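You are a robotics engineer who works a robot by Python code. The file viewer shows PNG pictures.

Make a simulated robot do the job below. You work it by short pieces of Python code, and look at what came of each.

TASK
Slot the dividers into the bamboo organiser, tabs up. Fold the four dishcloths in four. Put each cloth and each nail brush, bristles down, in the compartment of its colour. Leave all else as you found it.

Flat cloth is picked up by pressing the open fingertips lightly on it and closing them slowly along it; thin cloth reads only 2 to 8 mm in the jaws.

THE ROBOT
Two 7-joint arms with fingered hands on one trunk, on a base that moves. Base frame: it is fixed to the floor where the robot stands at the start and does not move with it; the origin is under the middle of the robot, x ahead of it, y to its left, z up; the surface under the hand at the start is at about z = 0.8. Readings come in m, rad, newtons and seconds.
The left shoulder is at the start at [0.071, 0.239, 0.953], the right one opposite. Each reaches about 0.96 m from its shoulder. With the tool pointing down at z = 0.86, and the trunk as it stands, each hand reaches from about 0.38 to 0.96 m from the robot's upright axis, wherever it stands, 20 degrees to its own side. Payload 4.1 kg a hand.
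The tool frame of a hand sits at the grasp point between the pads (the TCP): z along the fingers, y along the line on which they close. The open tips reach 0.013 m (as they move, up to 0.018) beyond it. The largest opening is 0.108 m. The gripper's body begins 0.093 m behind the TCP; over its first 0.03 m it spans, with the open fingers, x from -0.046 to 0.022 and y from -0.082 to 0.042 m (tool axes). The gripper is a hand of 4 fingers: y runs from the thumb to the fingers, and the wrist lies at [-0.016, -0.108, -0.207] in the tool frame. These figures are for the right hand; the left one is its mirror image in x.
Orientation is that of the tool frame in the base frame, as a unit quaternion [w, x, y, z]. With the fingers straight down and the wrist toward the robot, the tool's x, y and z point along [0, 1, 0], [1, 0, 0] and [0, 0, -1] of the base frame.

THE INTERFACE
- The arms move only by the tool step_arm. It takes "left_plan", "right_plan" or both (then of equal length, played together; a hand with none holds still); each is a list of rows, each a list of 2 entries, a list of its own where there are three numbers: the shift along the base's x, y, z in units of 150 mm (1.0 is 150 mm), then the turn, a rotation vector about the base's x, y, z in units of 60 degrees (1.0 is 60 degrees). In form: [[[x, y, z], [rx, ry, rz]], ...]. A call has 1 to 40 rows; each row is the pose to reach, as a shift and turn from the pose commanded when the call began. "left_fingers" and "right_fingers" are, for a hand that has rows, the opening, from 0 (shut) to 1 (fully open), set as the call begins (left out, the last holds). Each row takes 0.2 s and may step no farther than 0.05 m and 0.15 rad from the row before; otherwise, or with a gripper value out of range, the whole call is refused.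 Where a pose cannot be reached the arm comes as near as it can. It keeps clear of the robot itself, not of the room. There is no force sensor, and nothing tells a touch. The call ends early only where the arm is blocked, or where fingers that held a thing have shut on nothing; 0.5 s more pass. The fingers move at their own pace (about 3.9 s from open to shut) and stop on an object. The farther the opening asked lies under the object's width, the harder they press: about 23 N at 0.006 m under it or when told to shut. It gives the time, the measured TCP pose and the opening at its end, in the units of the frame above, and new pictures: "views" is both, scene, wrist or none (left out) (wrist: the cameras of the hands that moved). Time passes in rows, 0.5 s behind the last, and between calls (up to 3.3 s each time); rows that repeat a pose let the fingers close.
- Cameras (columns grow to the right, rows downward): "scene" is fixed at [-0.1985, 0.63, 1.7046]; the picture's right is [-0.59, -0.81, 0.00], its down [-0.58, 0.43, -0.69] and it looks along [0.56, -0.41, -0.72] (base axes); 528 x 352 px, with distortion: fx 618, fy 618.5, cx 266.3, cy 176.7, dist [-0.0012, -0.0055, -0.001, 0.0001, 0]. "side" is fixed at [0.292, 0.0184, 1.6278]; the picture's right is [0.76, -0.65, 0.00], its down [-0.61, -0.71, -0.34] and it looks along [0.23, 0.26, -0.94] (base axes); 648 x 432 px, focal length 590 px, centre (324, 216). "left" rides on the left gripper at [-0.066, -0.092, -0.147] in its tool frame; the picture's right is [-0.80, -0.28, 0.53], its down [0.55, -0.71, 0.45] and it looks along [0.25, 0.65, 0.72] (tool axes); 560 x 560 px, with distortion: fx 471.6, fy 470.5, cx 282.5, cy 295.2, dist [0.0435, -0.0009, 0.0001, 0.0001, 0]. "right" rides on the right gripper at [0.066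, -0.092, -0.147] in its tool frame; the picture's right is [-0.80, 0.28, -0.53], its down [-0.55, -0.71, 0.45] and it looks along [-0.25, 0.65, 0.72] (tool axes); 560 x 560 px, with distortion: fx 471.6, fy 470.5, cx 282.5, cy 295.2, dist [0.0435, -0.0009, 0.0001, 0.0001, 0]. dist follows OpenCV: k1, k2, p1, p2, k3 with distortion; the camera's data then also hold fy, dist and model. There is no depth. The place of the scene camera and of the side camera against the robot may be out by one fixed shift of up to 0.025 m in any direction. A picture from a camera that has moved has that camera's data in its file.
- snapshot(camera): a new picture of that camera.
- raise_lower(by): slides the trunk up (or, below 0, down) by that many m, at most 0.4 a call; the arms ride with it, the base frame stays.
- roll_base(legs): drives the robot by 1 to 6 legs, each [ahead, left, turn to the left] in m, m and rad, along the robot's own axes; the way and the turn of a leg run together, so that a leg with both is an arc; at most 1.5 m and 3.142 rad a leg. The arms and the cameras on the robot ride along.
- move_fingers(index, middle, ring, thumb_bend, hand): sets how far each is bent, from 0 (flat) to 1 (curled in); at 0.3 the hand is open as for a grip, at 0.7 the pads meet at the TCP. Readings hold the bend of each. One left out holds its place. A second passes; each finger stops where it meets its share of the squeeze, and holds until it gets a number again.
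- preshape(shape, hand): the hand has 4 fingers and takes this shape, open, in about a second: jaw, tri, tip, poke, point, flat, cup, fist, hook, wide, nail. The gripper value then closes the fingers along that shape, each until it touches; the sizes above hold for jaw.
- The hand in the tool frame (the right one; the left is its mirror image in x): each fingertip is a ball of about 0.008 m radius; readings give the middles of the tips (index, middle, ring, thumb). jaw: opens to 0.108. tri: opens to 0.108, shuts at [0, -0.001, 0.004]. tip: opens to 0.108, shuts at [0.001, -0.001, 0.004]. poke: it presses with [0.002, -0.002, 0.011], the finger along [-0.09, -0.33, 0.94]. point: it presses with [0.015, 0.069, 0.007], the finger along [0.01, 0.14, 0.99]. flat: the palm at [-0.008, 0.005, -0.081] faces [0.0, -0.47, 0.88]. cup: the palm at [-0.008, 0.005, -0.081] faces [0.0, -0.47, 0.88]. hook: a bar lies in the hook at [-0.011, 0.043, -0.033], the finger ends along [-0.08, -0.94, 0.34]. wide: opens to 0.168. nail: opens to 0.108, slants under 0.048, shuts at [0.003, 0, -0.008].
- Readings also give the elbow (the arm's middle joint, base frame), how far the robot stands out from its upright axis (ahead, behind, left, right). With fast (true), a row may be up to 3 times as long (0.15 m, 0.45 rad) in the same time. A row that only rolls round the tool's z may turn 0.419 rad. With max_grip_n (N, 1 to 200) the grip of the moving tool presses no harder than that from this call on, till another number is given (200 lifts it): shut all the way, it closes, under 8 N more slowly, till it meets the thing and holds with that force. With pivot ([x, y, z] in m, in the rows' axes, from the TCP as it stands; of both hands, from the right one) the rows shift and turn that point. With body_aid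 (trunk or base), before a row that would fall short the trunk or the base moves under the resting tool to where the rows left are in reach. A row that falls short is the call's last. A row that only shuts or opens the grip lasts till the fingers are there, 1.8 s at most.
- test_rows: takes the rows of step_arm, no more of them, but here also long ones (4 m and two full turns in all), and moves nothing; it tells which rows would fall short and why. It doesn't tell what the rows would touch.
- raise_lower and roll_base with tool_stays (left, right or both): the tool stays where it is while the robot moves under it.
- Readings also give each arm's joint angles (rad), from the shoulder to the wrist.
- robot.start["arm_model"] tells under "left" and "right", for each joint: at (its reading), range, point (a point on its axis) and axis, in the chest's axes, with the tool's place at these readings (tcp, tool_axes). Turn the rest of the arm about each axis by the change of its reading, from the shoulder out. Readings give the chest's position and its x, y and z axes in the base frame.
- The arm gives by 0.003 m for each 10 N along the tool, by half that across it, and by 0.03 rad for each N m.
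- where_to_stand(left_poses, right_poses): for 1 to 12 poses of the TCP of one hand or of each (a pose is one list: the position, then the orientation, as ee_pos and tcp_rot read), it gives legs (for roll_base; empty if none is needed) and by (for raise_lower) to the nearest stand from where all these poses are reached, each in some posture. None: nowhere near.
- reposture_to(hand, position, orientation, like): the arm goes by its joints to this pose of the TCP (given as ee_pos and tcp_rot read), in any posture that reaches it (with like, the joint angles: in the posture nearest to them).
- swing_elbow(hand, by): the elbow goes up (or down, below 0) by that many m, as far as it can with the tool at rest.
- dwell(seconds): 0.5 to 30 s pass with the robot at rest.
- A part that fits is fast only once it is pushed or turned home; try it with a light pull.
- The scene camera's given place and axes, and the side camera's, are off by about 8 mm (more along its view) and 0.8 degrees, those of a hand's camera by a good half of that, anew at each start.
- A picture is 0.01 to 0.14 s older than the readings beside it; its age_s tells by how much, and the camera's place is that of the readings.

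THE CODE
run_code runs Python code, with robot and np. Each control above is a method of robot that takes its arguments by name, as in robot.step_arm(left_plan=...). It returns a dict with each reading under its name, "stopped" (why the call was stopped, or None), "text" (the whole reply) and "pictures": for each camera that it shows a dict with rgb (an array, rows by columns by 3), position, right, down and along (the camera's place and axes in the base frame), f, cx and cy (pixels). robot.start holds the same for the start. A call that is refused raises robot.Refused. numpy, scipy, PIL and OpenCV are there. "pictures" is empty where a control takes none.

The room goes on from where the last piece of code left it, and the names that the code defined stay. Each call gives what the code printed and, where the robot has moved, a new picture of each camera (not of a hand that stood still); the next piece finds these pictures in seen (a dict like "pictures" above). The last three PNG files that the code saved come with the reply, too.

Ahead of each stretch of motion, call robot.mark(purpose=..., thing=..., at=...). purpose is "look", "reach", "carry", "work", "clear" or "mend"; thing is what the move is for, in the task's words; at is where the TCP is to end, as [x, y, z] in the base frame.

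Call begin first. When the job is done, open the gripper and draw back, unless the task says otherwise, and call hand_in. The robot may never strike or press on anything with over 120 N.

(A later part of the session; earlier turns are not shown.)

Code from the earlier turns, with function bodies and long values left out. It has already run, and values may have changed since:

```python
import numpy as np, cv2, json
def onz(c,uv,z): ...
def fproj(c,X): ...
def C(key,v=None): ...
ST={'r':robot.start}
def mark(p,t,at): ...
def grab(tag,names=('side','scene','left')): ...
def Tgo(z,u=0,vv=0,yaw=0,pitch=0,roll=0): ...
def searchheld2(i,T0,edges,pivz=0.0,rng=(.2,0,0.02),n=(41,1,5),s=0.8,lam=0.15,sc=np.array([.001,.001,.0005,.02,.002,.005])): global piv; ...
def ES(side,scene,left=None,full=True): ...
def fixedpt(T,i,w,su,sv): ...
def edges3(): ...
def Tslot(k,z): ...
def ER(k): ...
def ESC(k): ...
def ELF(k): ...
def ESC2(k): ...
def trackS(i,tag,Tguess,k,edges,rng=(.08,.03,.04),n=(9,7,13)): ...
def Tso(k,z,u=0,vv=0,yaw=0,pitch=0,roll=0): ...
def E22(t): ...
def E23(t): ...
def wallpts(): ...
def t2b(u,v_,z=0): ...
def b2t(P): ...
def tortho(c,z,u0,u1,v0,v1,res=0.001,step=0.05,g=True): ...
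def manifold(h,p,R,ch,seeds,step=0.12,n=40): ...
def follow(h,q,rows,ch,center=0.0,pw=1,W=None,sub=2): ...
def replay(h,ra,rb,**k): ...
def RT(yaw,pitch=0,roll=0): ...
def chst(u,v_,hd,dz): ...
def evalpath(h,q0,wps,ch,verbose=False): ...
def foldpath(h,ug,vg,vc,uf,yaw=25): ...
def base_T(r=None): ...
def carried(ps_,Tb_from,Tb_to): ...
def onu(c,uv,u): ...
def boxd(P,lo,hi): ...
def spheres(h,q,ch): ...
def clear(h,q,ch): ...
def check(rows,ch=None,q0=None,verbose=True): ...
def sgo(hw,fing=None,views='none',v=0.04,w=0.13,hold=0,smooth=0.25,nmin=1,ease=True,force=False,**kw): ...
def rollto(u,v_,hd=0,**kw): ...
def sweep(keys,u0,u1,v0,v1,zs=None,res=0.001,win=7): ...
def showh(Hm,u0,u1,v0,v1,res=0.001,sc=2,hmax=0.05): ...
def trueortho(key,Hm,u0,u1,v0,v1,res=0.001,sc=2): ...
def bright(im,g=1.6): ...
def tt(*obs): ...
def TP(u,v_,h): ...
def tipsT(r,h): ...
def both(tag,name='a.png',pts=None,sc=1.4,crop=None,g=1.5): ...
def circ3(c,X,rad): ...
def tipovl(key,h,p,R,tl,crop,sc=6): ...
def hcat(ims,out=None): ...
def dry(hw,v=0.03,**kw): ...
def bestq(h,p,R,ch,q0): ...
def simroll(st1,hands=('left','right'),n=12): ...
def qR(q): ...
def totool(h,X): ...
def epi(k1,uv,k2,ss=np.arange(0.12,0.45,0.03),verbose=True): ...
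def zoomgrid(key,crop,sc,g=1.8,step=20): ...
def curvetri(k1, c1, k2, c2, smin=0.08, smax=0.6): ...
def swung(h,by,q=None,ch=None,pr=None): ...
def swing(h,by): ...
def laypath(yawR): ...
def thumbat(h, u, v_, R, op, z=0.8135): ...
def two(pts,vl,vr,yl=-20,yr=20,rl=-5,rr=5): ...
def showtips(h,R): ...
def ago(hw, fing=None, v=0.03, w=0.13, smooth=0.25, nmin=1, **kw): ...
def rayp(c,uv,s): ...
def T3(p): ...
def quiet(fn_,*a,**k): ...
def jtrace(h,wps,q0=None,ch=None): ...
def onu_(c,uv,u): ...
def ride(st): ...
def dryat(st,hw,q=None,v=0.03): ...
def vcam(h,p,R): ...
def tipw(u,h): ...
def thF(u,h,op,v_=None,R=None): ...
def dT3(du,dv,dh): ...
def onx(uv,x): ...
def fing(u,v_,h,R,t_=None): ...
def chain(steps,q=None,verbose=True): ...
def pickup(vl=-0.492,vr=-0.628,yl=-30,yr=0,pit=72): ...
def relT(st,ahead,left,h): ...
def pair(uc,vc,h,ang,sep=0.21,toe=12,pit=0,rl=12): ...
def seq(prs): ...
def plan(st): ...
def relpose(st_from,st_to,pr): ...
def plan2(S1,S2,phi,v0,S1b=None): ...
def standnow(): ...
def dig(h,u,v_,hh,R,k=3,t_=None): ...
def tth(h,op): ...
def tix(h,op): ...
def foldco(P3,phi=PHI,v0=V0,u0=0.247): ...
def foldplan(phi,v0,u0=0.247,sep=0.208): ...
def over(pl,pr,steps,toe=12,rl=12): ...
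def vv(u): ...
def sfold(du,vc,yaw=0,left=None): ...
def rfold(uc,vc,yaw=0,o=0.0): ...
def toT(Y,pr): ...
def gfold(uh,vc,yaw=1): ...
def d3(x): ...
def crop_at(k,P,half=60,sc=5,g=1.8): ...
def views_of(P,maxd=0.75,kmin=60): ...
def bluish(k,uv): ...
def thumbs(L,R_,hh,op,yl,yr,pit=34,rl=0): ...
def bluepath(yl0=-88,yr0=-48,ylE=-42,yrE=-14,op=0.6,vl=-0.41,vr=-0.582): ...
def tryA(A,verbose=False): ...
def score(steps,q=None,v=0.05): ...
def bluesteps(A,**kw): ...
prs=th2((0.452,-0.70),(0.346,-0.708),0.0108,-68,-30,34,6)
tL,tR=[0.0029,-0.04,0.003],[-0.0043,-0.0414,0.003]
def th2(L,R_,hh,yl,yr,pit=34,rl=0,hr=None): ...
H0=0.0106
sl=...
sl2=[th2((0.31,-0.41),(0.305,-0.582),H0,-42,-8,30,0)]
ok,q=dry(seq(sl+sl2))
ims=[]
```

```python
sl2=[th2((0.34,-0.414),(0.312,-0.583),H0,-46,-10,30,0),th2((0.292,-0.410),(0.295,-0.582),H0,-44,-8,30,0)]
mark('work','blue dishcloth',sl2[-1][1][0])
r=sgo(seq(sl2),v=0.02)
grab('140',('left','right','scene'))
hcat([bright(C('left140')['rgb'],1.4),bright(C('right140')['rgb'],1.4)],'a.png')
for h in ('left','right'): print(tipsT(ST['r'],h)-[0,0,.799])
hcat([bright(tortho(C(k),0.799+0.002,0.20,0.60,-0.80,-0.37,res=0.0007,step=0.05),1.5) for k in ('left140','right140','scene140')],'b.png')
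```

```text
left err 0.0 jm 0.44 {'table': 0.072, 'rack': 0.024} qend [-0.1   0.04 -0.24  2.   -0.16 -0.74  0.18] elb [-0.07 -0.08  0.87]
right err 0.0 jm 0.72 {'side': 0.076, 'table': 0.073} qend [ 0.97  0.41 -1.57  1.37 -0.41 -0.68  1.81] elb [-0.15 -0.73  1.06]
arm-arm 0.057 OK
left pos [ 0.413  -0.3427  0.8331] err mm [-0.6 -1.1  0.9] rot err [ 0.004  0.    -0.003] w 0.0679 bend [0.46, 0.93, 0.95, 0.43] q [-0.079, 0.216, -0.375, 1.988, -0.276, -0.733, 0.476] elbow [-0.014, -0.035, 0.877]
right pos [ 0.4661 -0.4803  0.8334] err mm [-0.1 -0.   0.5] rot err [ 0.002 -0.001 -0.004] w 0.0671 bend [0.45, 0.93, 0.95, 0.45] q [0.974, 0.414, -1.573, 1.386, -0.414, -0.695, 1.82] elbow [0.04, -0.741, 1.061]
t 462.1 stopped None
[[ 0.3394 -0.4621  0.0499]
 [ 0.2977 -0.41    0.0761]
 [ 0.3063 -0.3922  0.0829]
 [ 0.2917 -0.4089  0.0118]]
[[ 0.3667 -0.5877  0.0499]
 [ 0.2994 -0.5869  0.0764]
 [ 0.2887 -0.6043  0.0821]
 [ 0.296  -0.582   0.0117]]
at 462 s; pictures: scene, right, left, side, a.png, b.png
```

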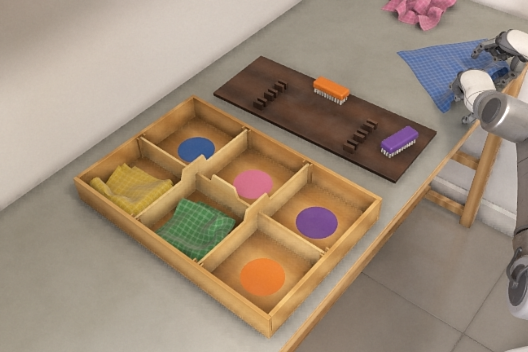

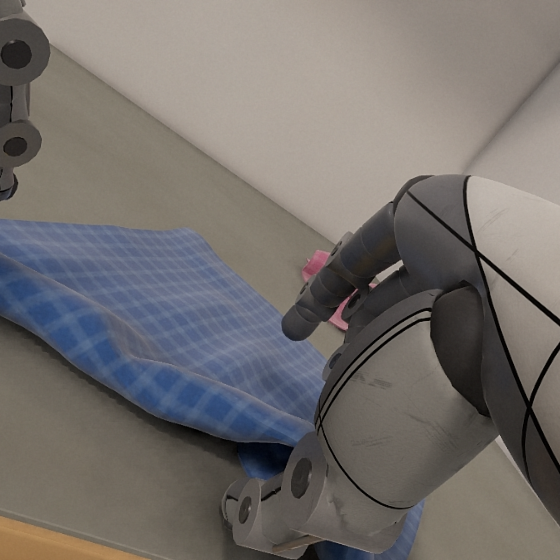

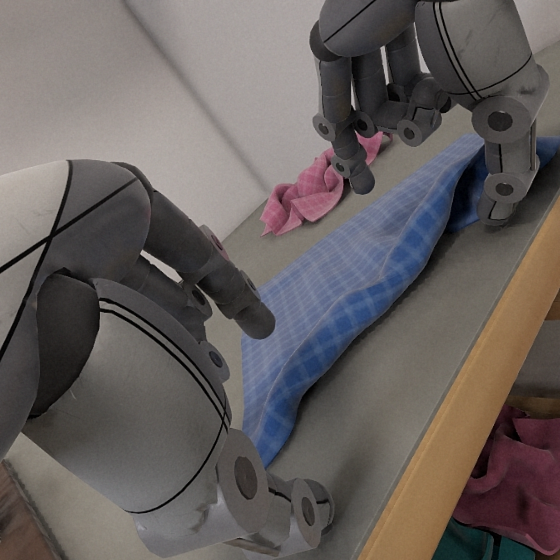

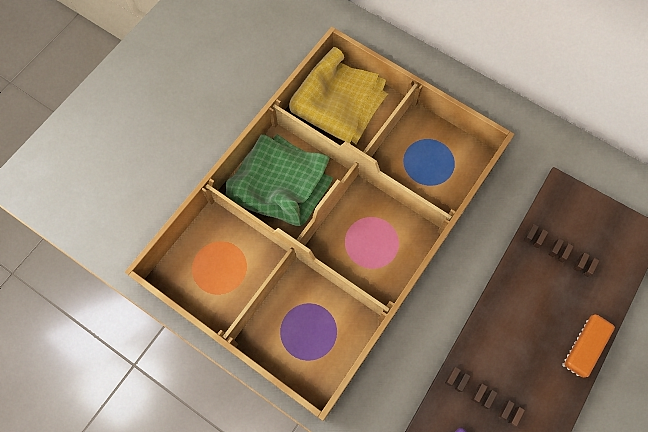

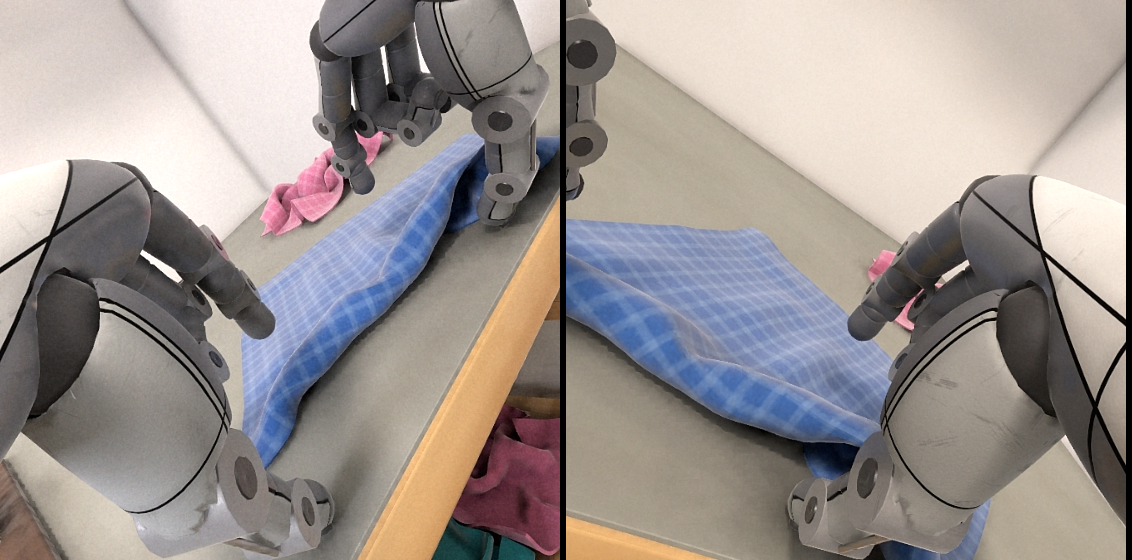

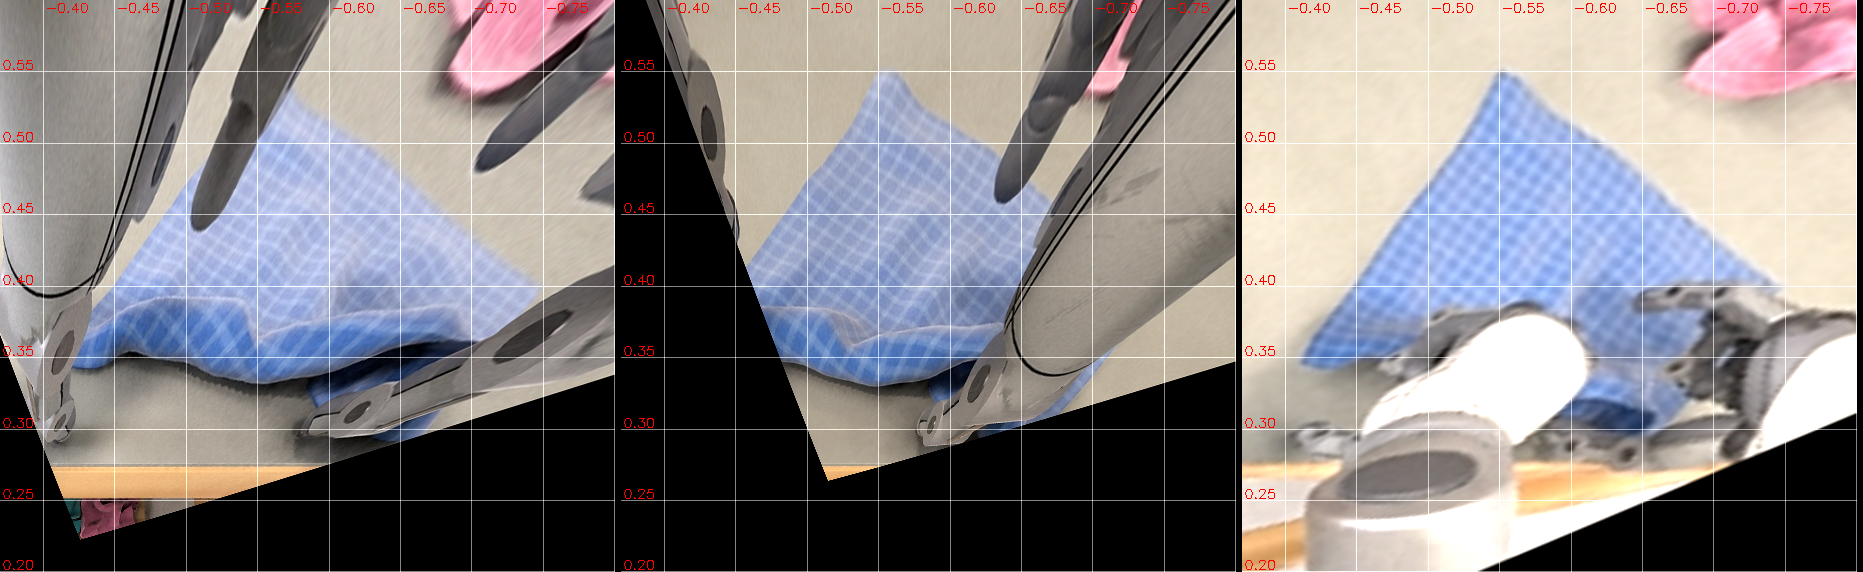

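```python
hcat([zoomgrid('left140',(410,110,560,260),5,1.9),zoomgrid('right140',(220,420,440,560),3,1.9),zoomgrid('scene140',(420,30,528,125),5,1.6)],'a.png')
for hv in [th2((0.345,-0.41),(0.31,-0.61),0.05,-55,-5,22,0),th2((0.34,-0.41),(0.30,-0.62),0.055,-60,5,20,0)]:
    for h,p in zip(('left','right'),hv):
        print(h,np.round(fproj(vcam(h,*p),np.array([TP(0.345,-0.41,0),TP(0.295,-0.63,0)]))))
```

```text
left [[388. 573.]
 [574. 182.]]
right [[-407.  253.]
 [ 213.  634.]]
left [[382. 571.]
 [525. 191.]]
right [[-244.  203.]
 [ 185.  600.]]
at 462 s; pictures: a.png
```

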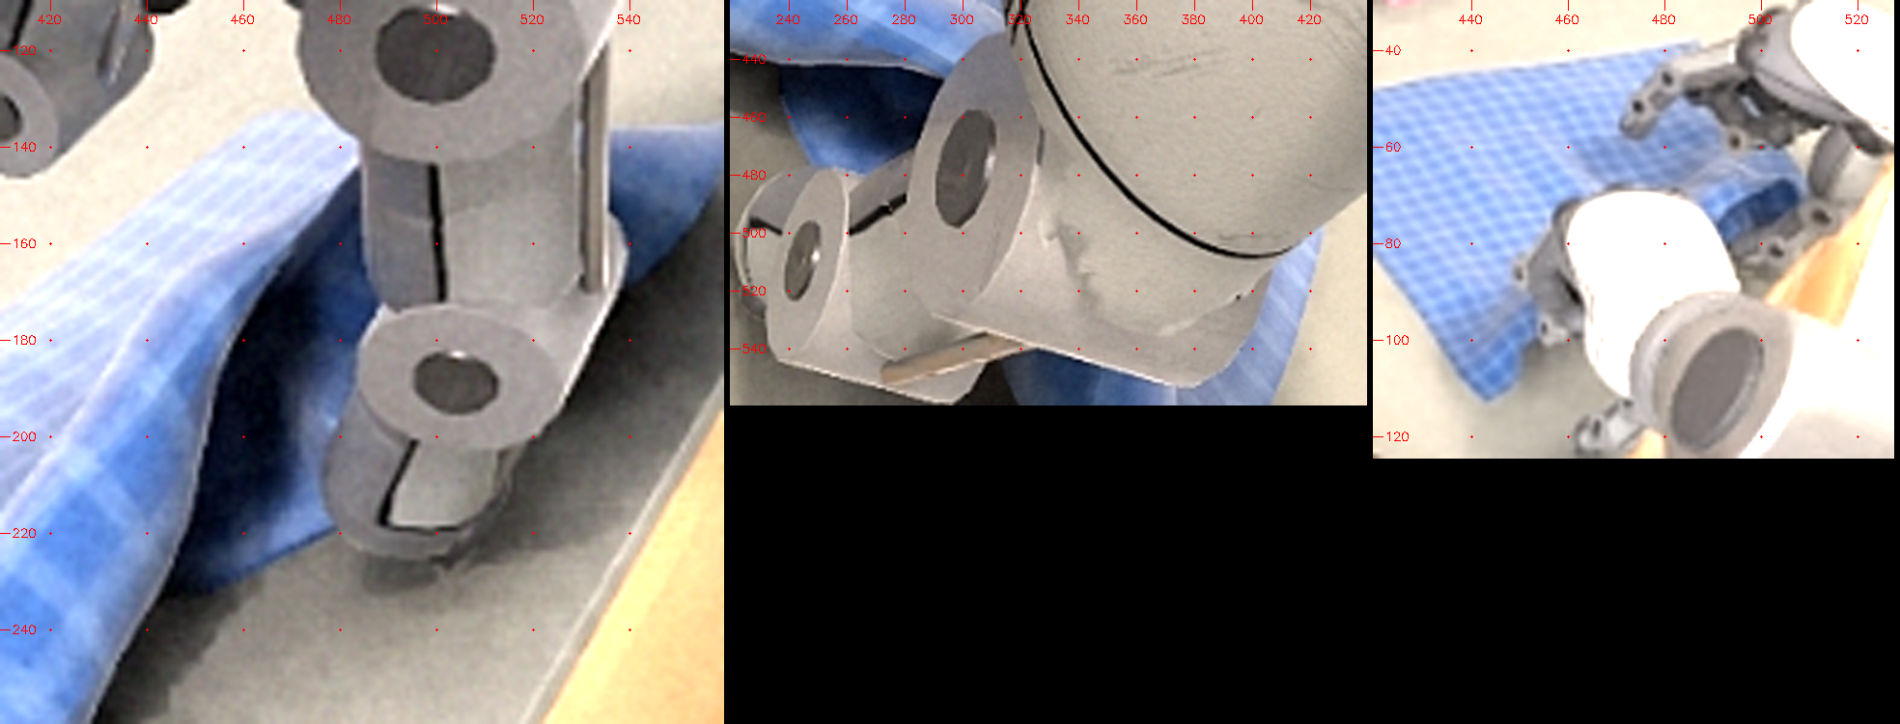

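```python
hv=th2((0.325,-0.395),(0.27,-0.615),0.058,-55,-5,16,0)
for h,p in zip(('left','right'),hv):
    print(h,np.round(fproj(vcam(h,*p),np.array([TP(0.345,-0.41,0),TP(0.295,-0.63,0)]))))
mid=th2((0.298,-0.405),(0.288,-0.586),0.035,-47,-7,26,0)
mark('mend','blue dishcloth',hv[1][0])
r=sgo(seq([mid,hv]),v=0.025)
grab('141',('left','right','scene'))
hcat([bright(C('left141')['rgb'],1.4),bright(C('right141')['rgb'],1.4)],'a.png')
hcat([bright(tortho(C(k),0.799+0.002,0.24,0.44,-0.72,-0.38,res=0.0004,step=0.02),1.5) for k in ('left141','right141')],'b.png')
```

```text
left [[361. 516.]
 [526. 163.]]
right [[-268.  194.]
 [ 212.  518.]]
left err 0.0 jm 0.43 {'table': 0.083, 'org': 0.095, 'rack': 0.052} qend [ 0.15  0.53 -0.4   2.08  0.25 -1.07  0.4 ] elb [ 0.12 -0.    0.93]
right err 0.0 jm 0.83 {'side': 0.033, 'table': 0.083} qend [ 1.23  0.54 -1.73  1.56  0.13 -0.65  1.61] elb [-0.13 -0.77  1.16]
arm-arm 0.071 OK
left pos [ 0.4405 -0.3275  0.8709] err mm [-0.6 -0.9 -0. ] rot err [ 0.003 -0.    -0.001] w 0.0694 bend [0.46, 0.93, 0.95, 0.42] q [0.147, 0.518, -0.394, 2.091, 0.241, -1.087, 0.391] elbow [0.11, 0.025, 0.924]
right pos [ 0.4543 -0.5158  0.8712] err mm [-0.1  0.2 -0.1] rot err [0.003 0.002 0.002] w 0.0671 bend [0.45, 0.93, 0.95, 0.45] q [1.243, 0.55, -1.74, 1.576, 0.113, -0.649, 1.639] elbow [0.069, -0.779, 1.166]
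t 463.5 stopped None
at 464 s; pictures: scene, right, left, side, a.png, b.png
```

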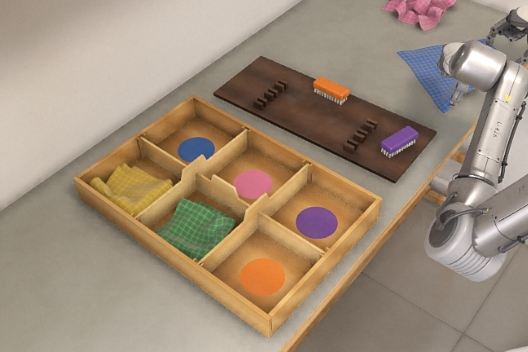

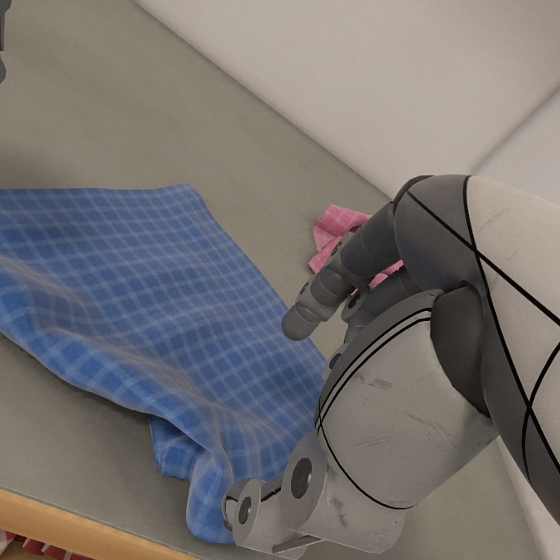

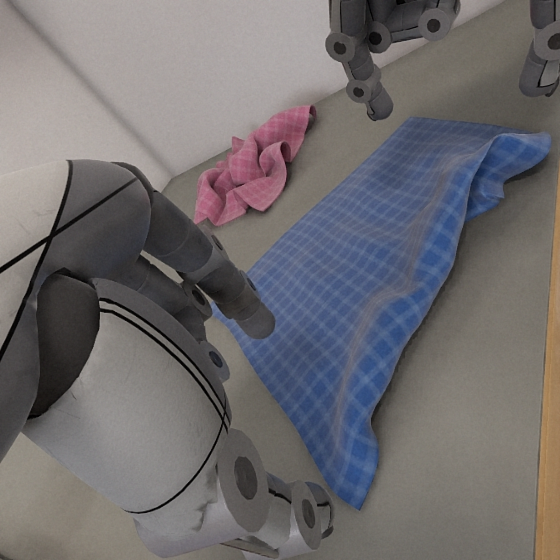

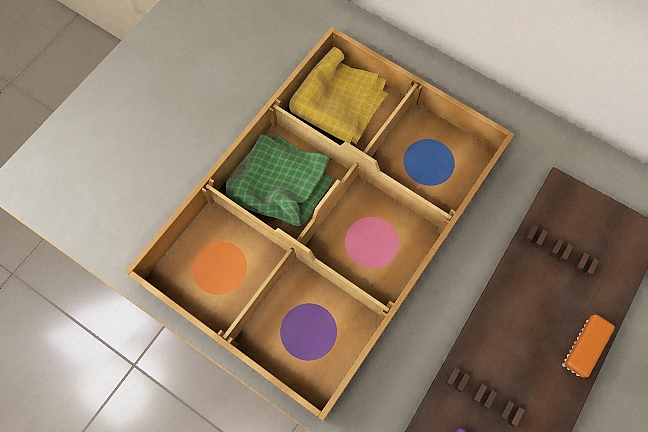

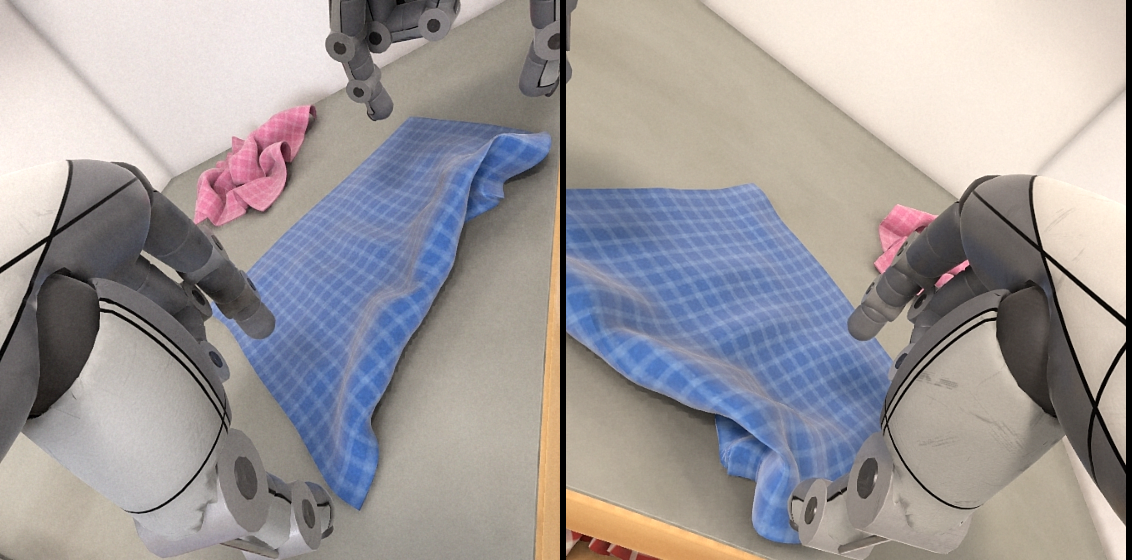

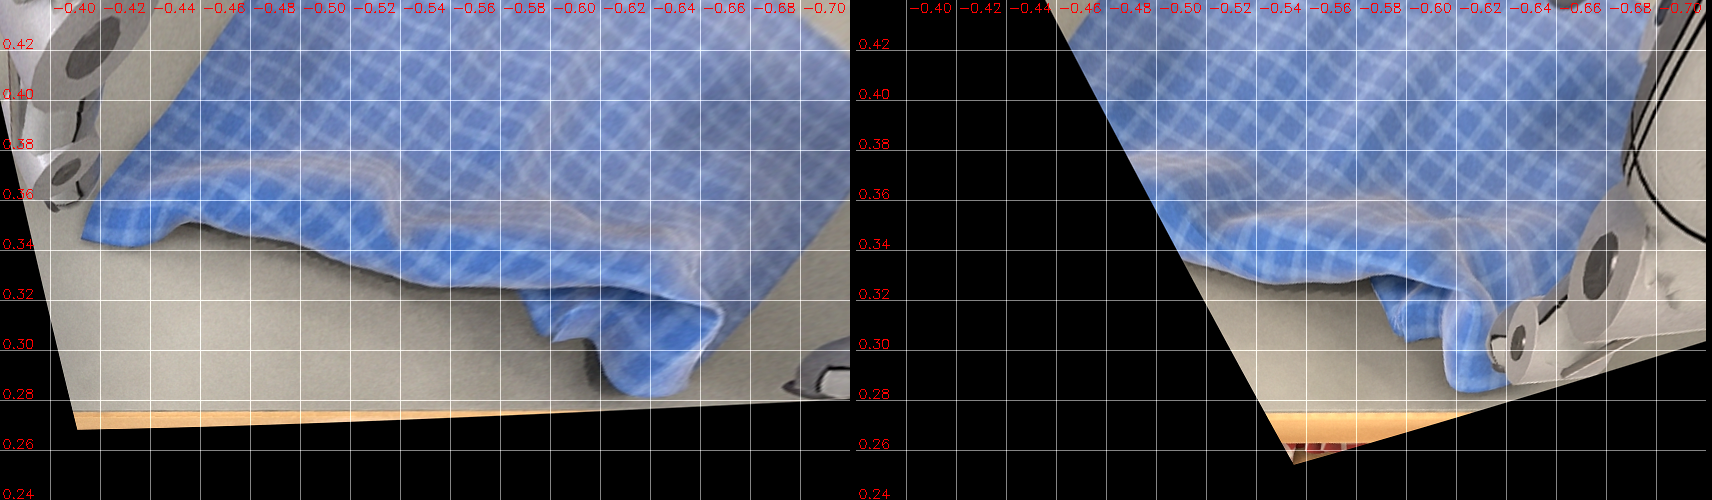

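```python
def thL(u,v_,hh,y,p=34,rl=0): return dig('left',u,v_,hh,RT(y,p,-rl),t_=tL)
def thR(u,v_,hh,y,p=30,rl=0): return dig('right',u,v_,hh,RT(y,p,rl),t_=tR)
L1=[thL(0.385,-0.55,0.065,-62,26,3),thL(0.402,-0.68,0.04,-72,34,6),thL(0.402,-0.688,H0,-72,34,6)+(0.015,)]
L2=[thL(0.455,-0.628,H0,-62,34,4),thL(0.535,-0.595,H0,-50,34,2)]
dry({'left':L1+L2})
```

```text
left err 0.0 jm 0.45 {'table': 0.066, 'org': 0.067, 'rack': 0.045} qend [ 0.69  0.21 -0.24  0.91  0.32 -0.29  0.09] elb [ 0.18 -0.23  0.99]
arm-arm -0.001 OK
at 464 s; pictures: none, as the robot has not moved
```

```python
Rw=thR(0.238,-0.612,0.06,-6,22)
hw={'left':L1,'right':[thR(0.255,-0.613,0.06,-6,19),Rw,Rw]}
ok,q=dry({'left':L1+L2,'right':hw['right']+[Rw,Rw]})
if ok:
    mark('mend','blue dishcloth',L2[-1][0])
    r=sgo(hw,v=0.035)
    print(tipsT(ST['r'],'left')[3]-[0,0,.799])
    r=sgo({'left':L2},v=0.022)
    print(tipsT(ST['r'],'left')[3]-[0,0,.799])
    grab('142',('left','right','scene'))
    hcat([bright(C('left142')['rgb'],1.4),bright(C('right142')['rgb'],1.4)],'a.png')
    hcat([bright(tortho(C(k),0.799+0.002,0.24,0.64,-0.76,-0.34,res=0.0006,step=0.05),1.5) for k in ('scene142','right142')],'b.png')
```

```text
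left err 0.0 jm 0.45 {'table': 0.066, 'org': 0.067, 'rack': 0.045} qend [ 0.69  0.21 -0.24  0.91  0.32 -0.29  0.09] elb [ 0.18 -0.23  0.99]
right err 0.0 jm 0.83 {'side': 0.017} qend [ 1.12  0.62 -1.66  1.69 -0.11 -0.74  1.69] elb [-0.17 -0.79  1.13]
arm-arm 0.021 OK
left err 0.0 jm 0.46 {'table': 0.066, 'org': 0.067, 'rack': 0.07} qend [ 0.77  0.34 -0.76  1.06  0.97 -0.24 -0.12] elb [ 0.21 -0.22  1.01]
right err 0.0 jm 0.83 {'side': 0.016} qend [ 1.12  0.62 -1.67  1.69 -0.11 -0.74  1.69] elb [-0.17 -0.79  1.13]
arm-arm 0.021 OK
left pos [ 0.5787 -0.593   0.836 ] err mm [ 1.1 -1.2  1.3] rot err [ 0.002 -0.003  0.004] w 0.069 bend [0.46, 0.93, 0.95, 0.43] q [0.759, 0.33, -0.728, 1.08, 0.916, -0.255, -0.098] elbow [0.256, -0.162, 1.007]
right pos [ 0.4212 -0.5227  0.8775] err mm [ 0.  -0.6  0.2] rot err [0.005 0.005 0.002] w 0.0671 bend [0.45, 0.93, 0.95, 0.45] q [1.122, 0.627, -1.665, 1.7, -0.106, -0.737, 1.693] elbow [0.032, -0.805, 1.136]
t 466.2 stopped None
[ 0.4041 -0.6882  0.0119]
left err 0.0 jm 0.61 {'table': 0.066, 'rack': 0.045} qend [ 0.69  0.21 -0.24  0.91  0.32 -0.29  0.09] elb [ 0.18 -0.23  0.98]
arm-arm 0.033 OK
left pos [ 0.6917 -0.4624  0.8349] err mm [-0.3 -1.5  0.4] rot err [ 0.004  0.003 -0.001] w 0.0655 bend [0.46, 0.93, 0.95, 0.46] q [0.684, 0.208, -0.236, 0.935, 0.302, -0.309, 0.099] elbow [0.229, -0.179, 0.983]
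t 468.7 stopped None
[ 0.535  -0.5952  0.0114]
at 469 s; pictures: scene, right, left, side, a.png, b.png
```

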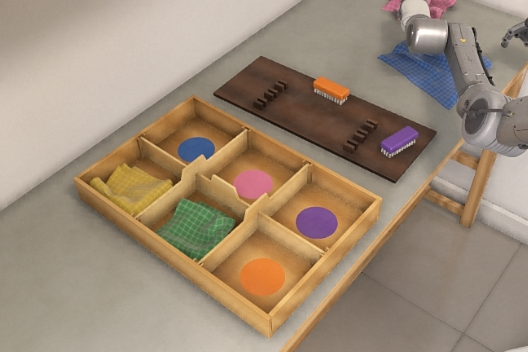

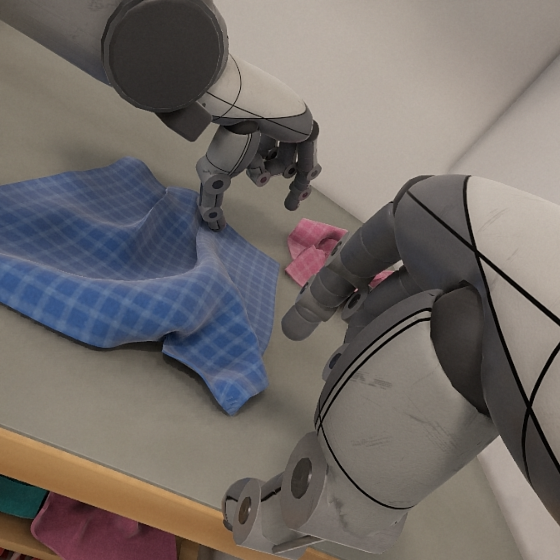

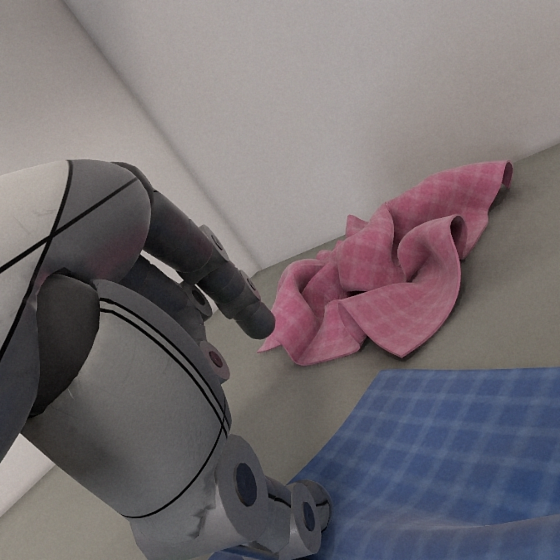

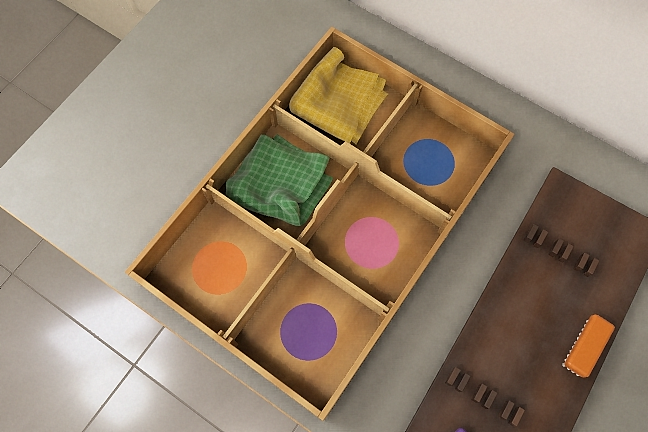

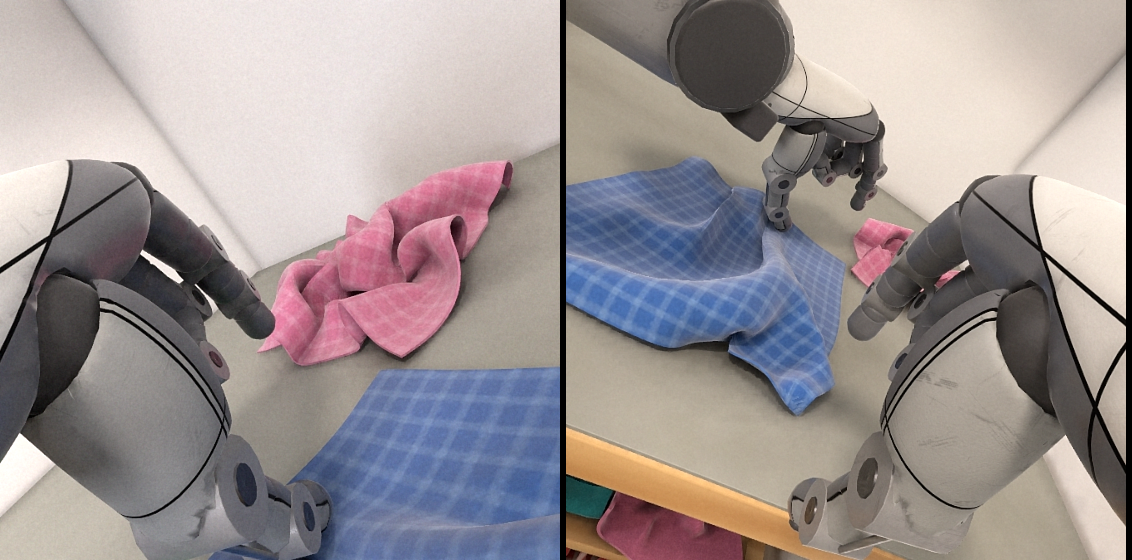

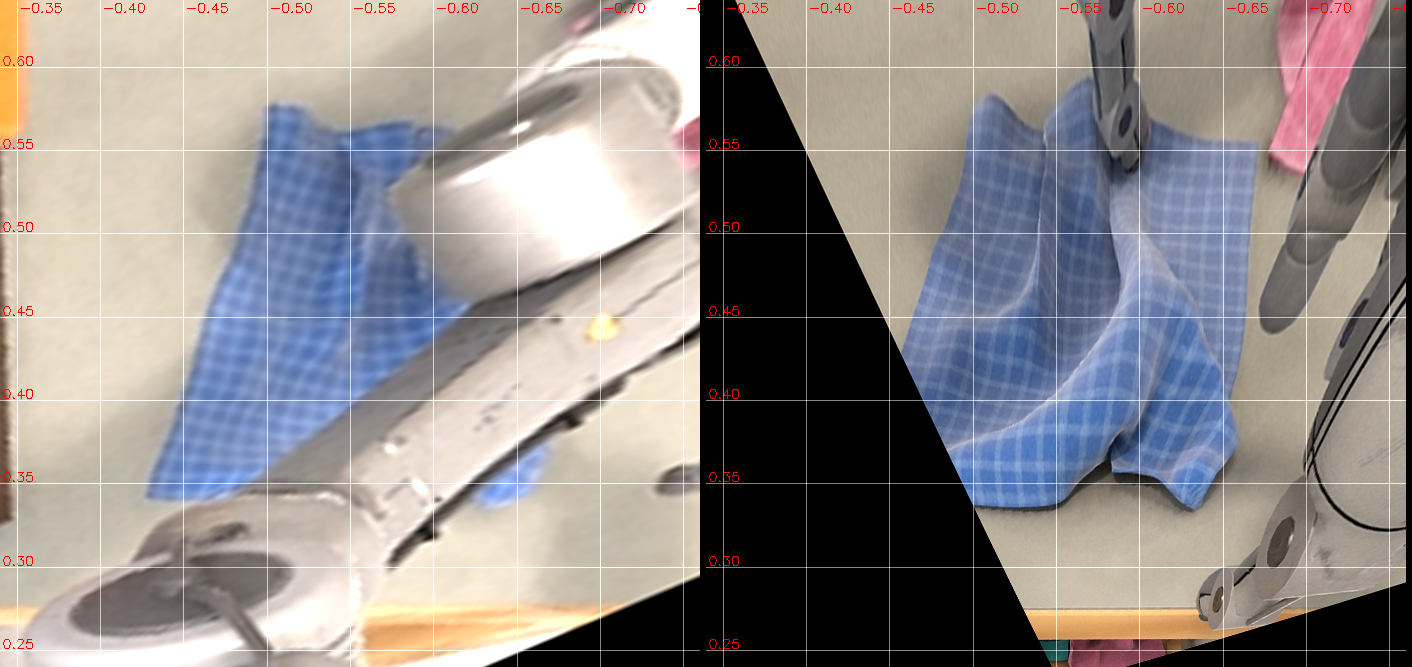

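```python
hcat([zoomgrid('right142',(140,280,300,430),7,1.7),bright(tortho(C('right142'),0.799+0.002,0.31,0.43,-0.68,-0.56,res=0.00016,step=0.02),1.6)],'a.png')
```

```text
at 469 s; pictures: a.png
```

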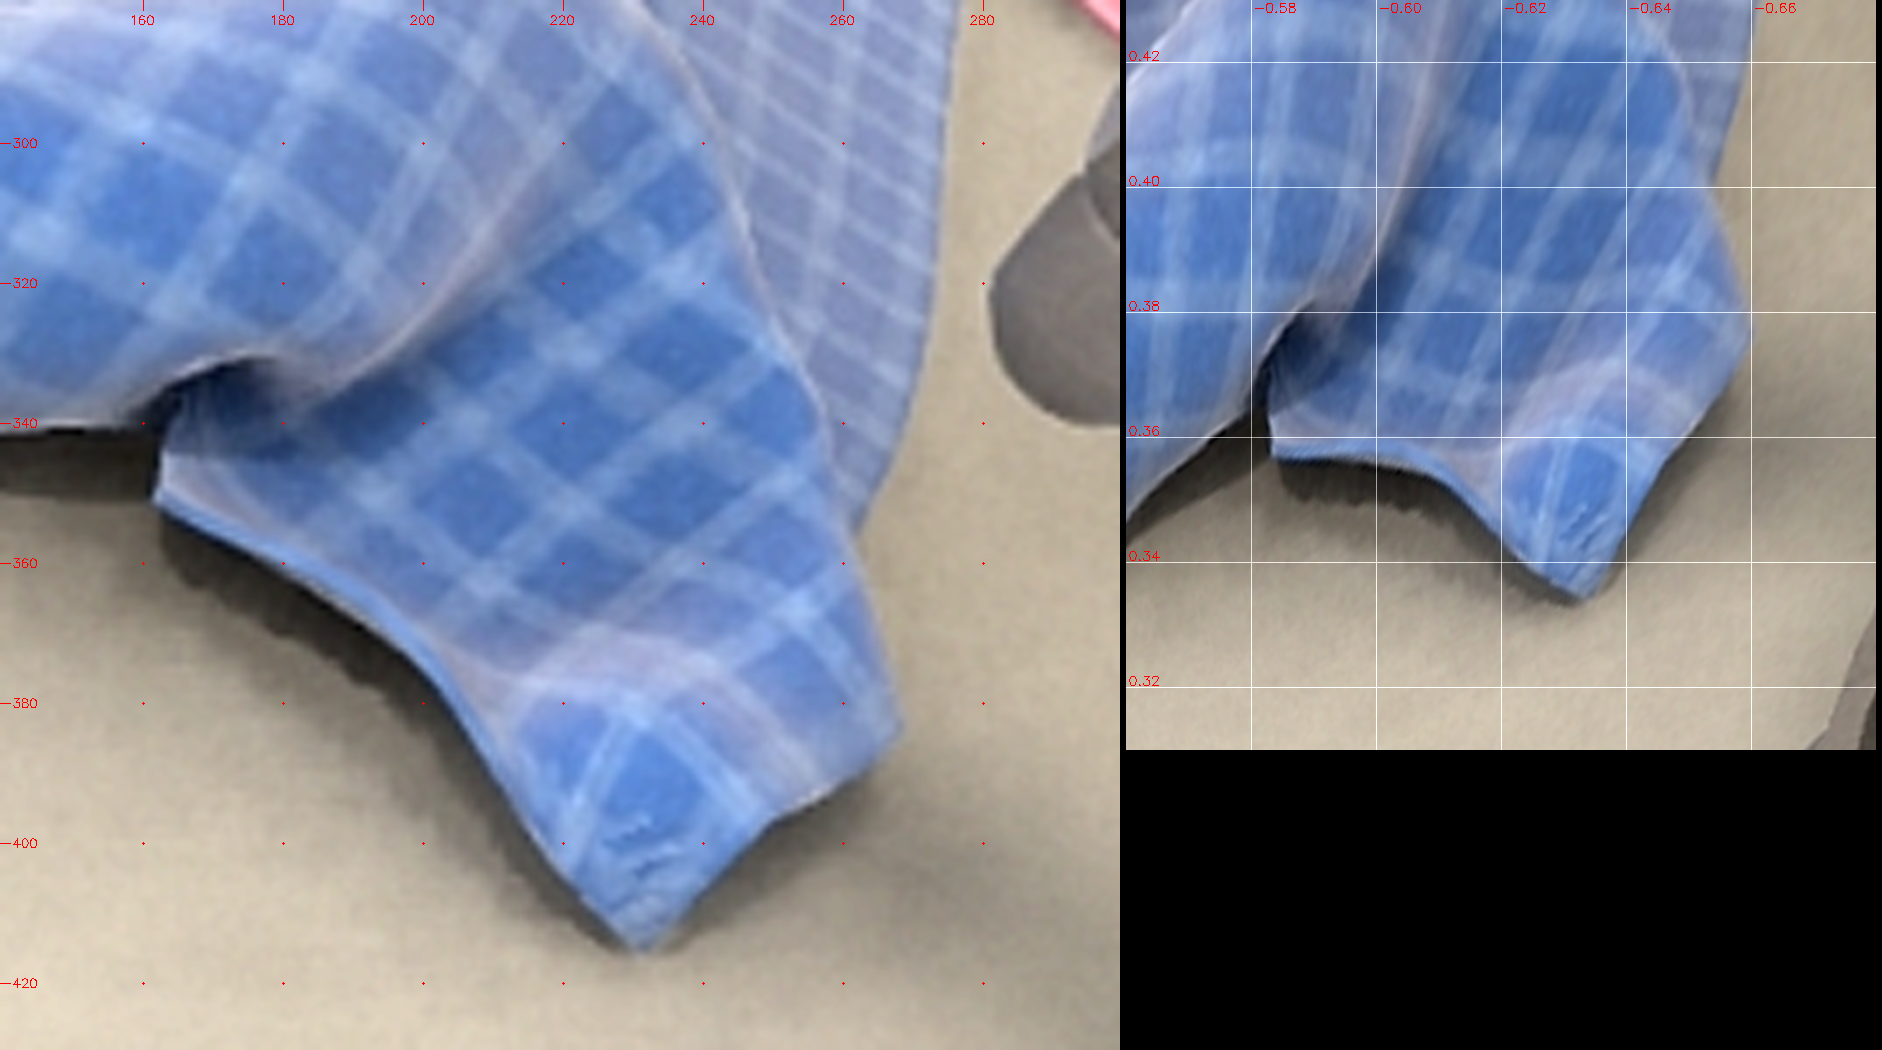

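```python
hw={'left':[thL(0.525,-0.585,0.05,-50,33,2),thL(0.40,-0.47,0.055,-46,28,0),thL(0.352,-0.44,0.04,-44,26,0)],
    'right':[Rw,thR(0.31,-0.62,0.055,-8,26),thR(0.35,-0.627,0.04,-10,28)]}
mark('reach','blue dishcloth',hw['right'][-1][0])
r=sgo(hw,v=0.035)
grab('143',('left','right'))
hcat([bright(C('left143')['rgb'],1.4),bright(C('right143')['rgb'],1.4)],'a.png')
hcat([bright(tortho(C(k),0.799+0.002,0.28,0.44,-0.70,-0.38,res=0.0004,step=0.02),1.5) for k in ('left143','right143')],'b.png')
```

```text
left err 0.0 jm 0.55 {'table': 0.077, 'rack': 0.05} qend [ 0.12  0.14 -0.22  1.91 -0.07 -0.9   0.27] elb [ 0.02 -0.1   0.88]
right err 0.0 jm 0.76 {'side': 0.015} qend [ 1.08  0.36 -1.55  1.2  -0.22 -0.57  1.75] elb [-0.11 -0.72  1.09]
arm-arm 0.057 OK
left pos [ 0.4804 -0.357   0.8598] err mm [-0.2 -0.8  0.6] rot err [-0.003  0.     0.003] w 0.0683 bend [0.46, 0.93, 0.95, 0.43] q [0.126, 0.239, -0.311, 1.911, -0.106, -0.901, 0.414] elbow [0.065, -0.062, 0.886]
right pos [ 0.5309 -0.5122  0.8608] err mm [-0.9 -1.2 -0.3] rot err [0.004 0.001 0.003] w 0.0671 bend [0.45, 0.93, 0.95, 0.45] q [1.086, 0.375, -1.557, 1.216, -0.229, -0.571, 1.758] elbow [0.072, -0.727, 1.093]
t 471.9 stopped None
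at 472 s; pictures: scene, right, left, side, a.png, b.png
```

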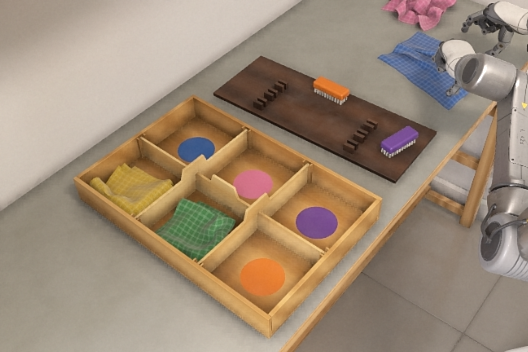

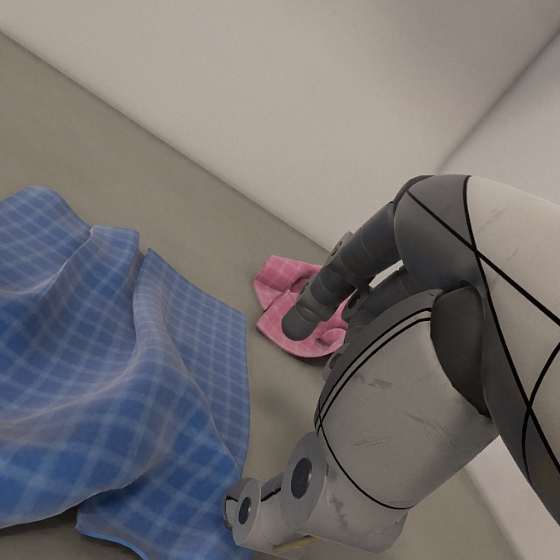

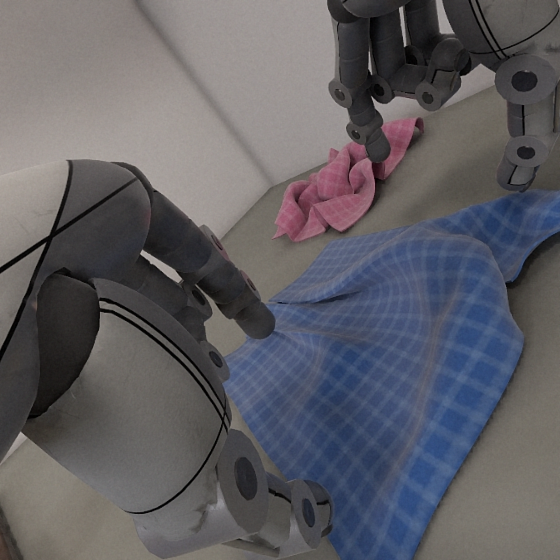

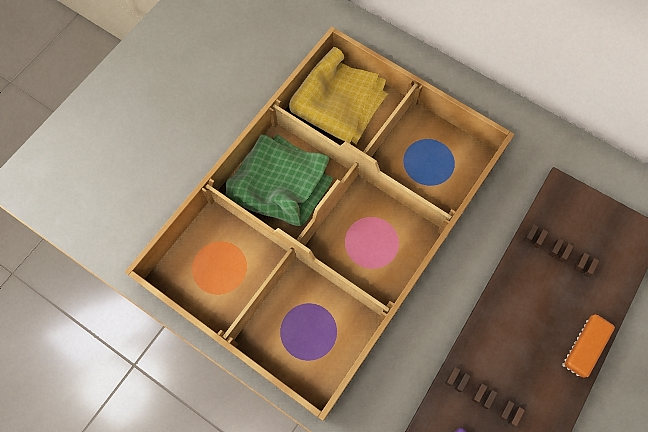

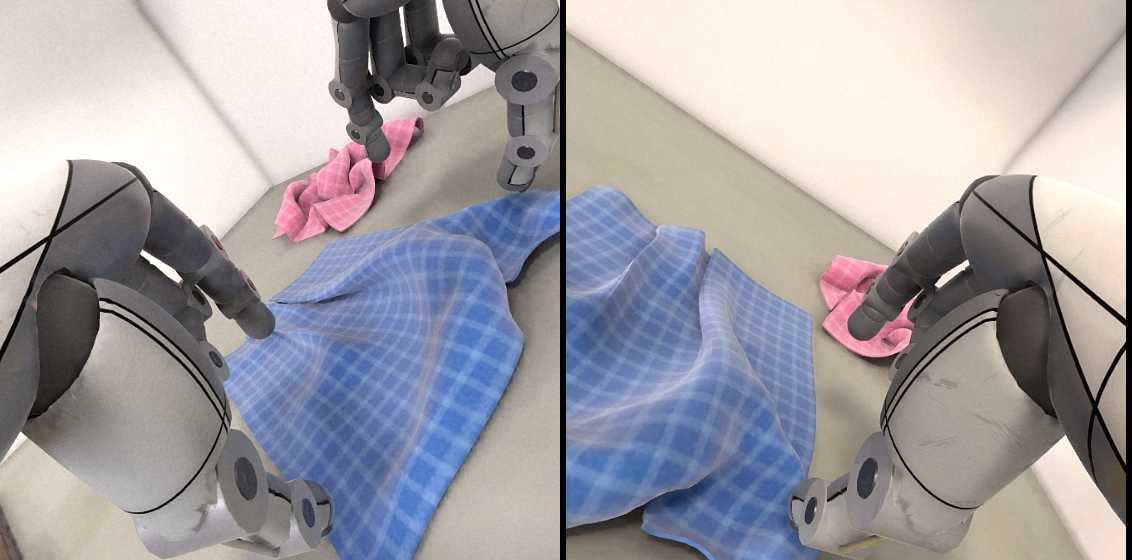

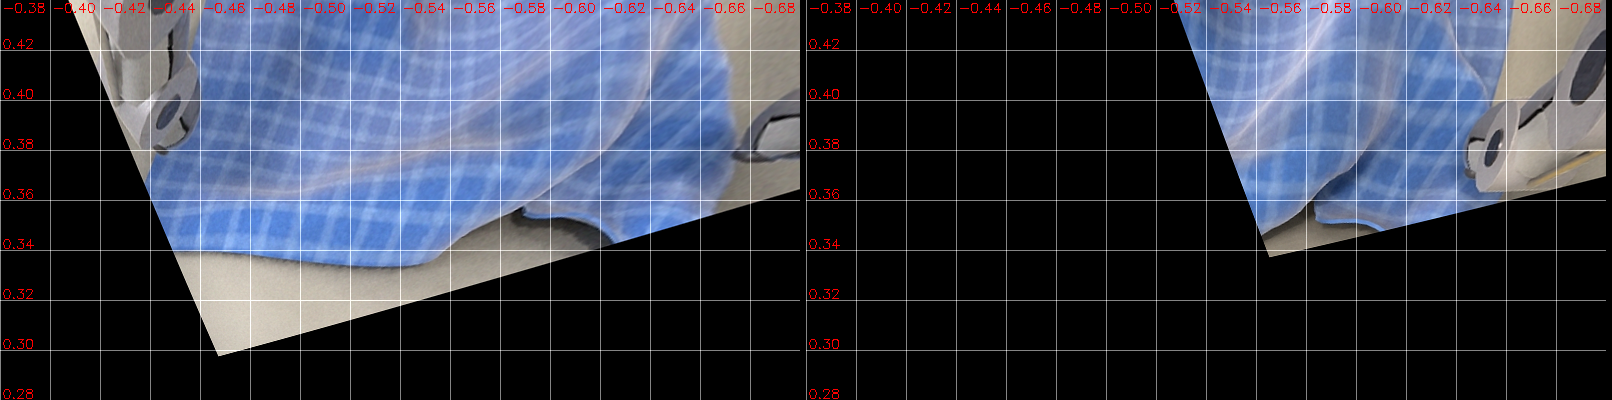

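```python
p1=(thL(0.359,-0.453,H0,-44,30),thR(0.358,-0.623,H0,-10,30))
r=sgo(seq([p1]),v=0.015)
for h in ('left','right'): print(tipsT(ST['r'],h)[3]-[0,0,.799])
sl=[(thL(0.32,-0.432,H0,-43,30),thR(0.32,-0.608,H0,-9,30)),(thL(0.279,-0.418,H0,-42,30),thR(0.279,-0.598,H0,-8,30))]
mark('work','blue dishcloth',sl[-1][1][0])
r=sgo(seq(sl),v=0.016)
for h in ('left','right'): print(tipsT(ST['r'],h)[3]-[0,0,.799])
grab('144',('left','right','scene'))
hcat([bright(C('left144')['rgb'],1.4),bright(C('right144')['rgb'],1.4),zoomgrid('scene144',(420,30,528,135),5,1.6)],'a.png')
```

```text
left err 0.0 jm 0.59 {'table': 0.073, 'rack': 0.034} qend [ 0.1   0.19 -0.3   1.78 -0.18 -0.7   0.42] elb [ 0.03 -0.09  0.88]
right err 0.0 jm 0.69 {'side': 0.086, 'table': 0.073} qend [ 1.01  0.29 -1.5   1.06 -0.4  -0.5   1.82] elb [-0.11 -0.7   1.06]
arm-arm 0.061 OK
left pos [ 0.4891 -0.3668  0.8333] err mm [-0.2 -0.5  1.1] rot err [0.005 0.    0.002] w 0.0683 bend [0.46, 0.93, 0.95, 0.43] q [0.11, 0.232, -0.337, 1.791, -0.211, -0.714, 0.497] elbow [0.058, -0.062, 0.885]
right pos [ 0.5368 -0.5062  0.8336] err mm [-0.9 -1.   0.7] rot err [0.001 0.002 0.003] w 0.0671 bend [0.45, 0.93, 0.95, 0.45] q [1.016, 0.307, -1.51, 1.077, -0.396, -0.504, 1.834] elbow [0.066, -0.705, 1.065]
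t 473.2 stopped None
[ 0.3587 -0.453   0.0118]
[ 0.3578 -0.624   0.012 ]
left err 0.0 jm 0.54 {'table': 0.073, 'rack': 0.036} qend [-0.09  0.16 -0.38  1.97 -0.36 -0.74  0.51] elb [-0.04 -0.05  0.87]
right err 0.0 jm 0.7 {'side': 0.064, 'table': 0.073} qend [ 0.94  0.46 -1.54  1.42 -0.43 -0.67  1.79] elb [-0.17 -0.74  1.06]
arm-arm 0.062 OK
left pos [ 0.4036 -0.353   0.8333] err mm [-0.1 -1.3  1.1] rot err [ 0.001 -0.004 -0.004] w 0.0659 bend [0.46, 0.93, 0.95, 0.46] q [-0.075, 0.225, -0.436, 1.976, -0.405, -0.756, 0.614] elbow [-0.013, -0.0339, 0.877]
right pos [ 0.454  -0.5012  0.8338] err mm [-0.7 -1.4  0.9] rot err [ 0.    -0.001  0.003] w 0.0671 bend [0.45, 0.93, 0.95, 0.45] q [0.948, 0.471, -1.55, 1.435, -0.428, -0.677, 1.798] elbow [0.024, -0.76, 1.06]
t 474.9 stopped None
[ 0.2779 -0.4178  0.0129]
[ 0.279  -0.5994  0.0121]
at 475 s; pictures: scene, right, left, side, a.png
```

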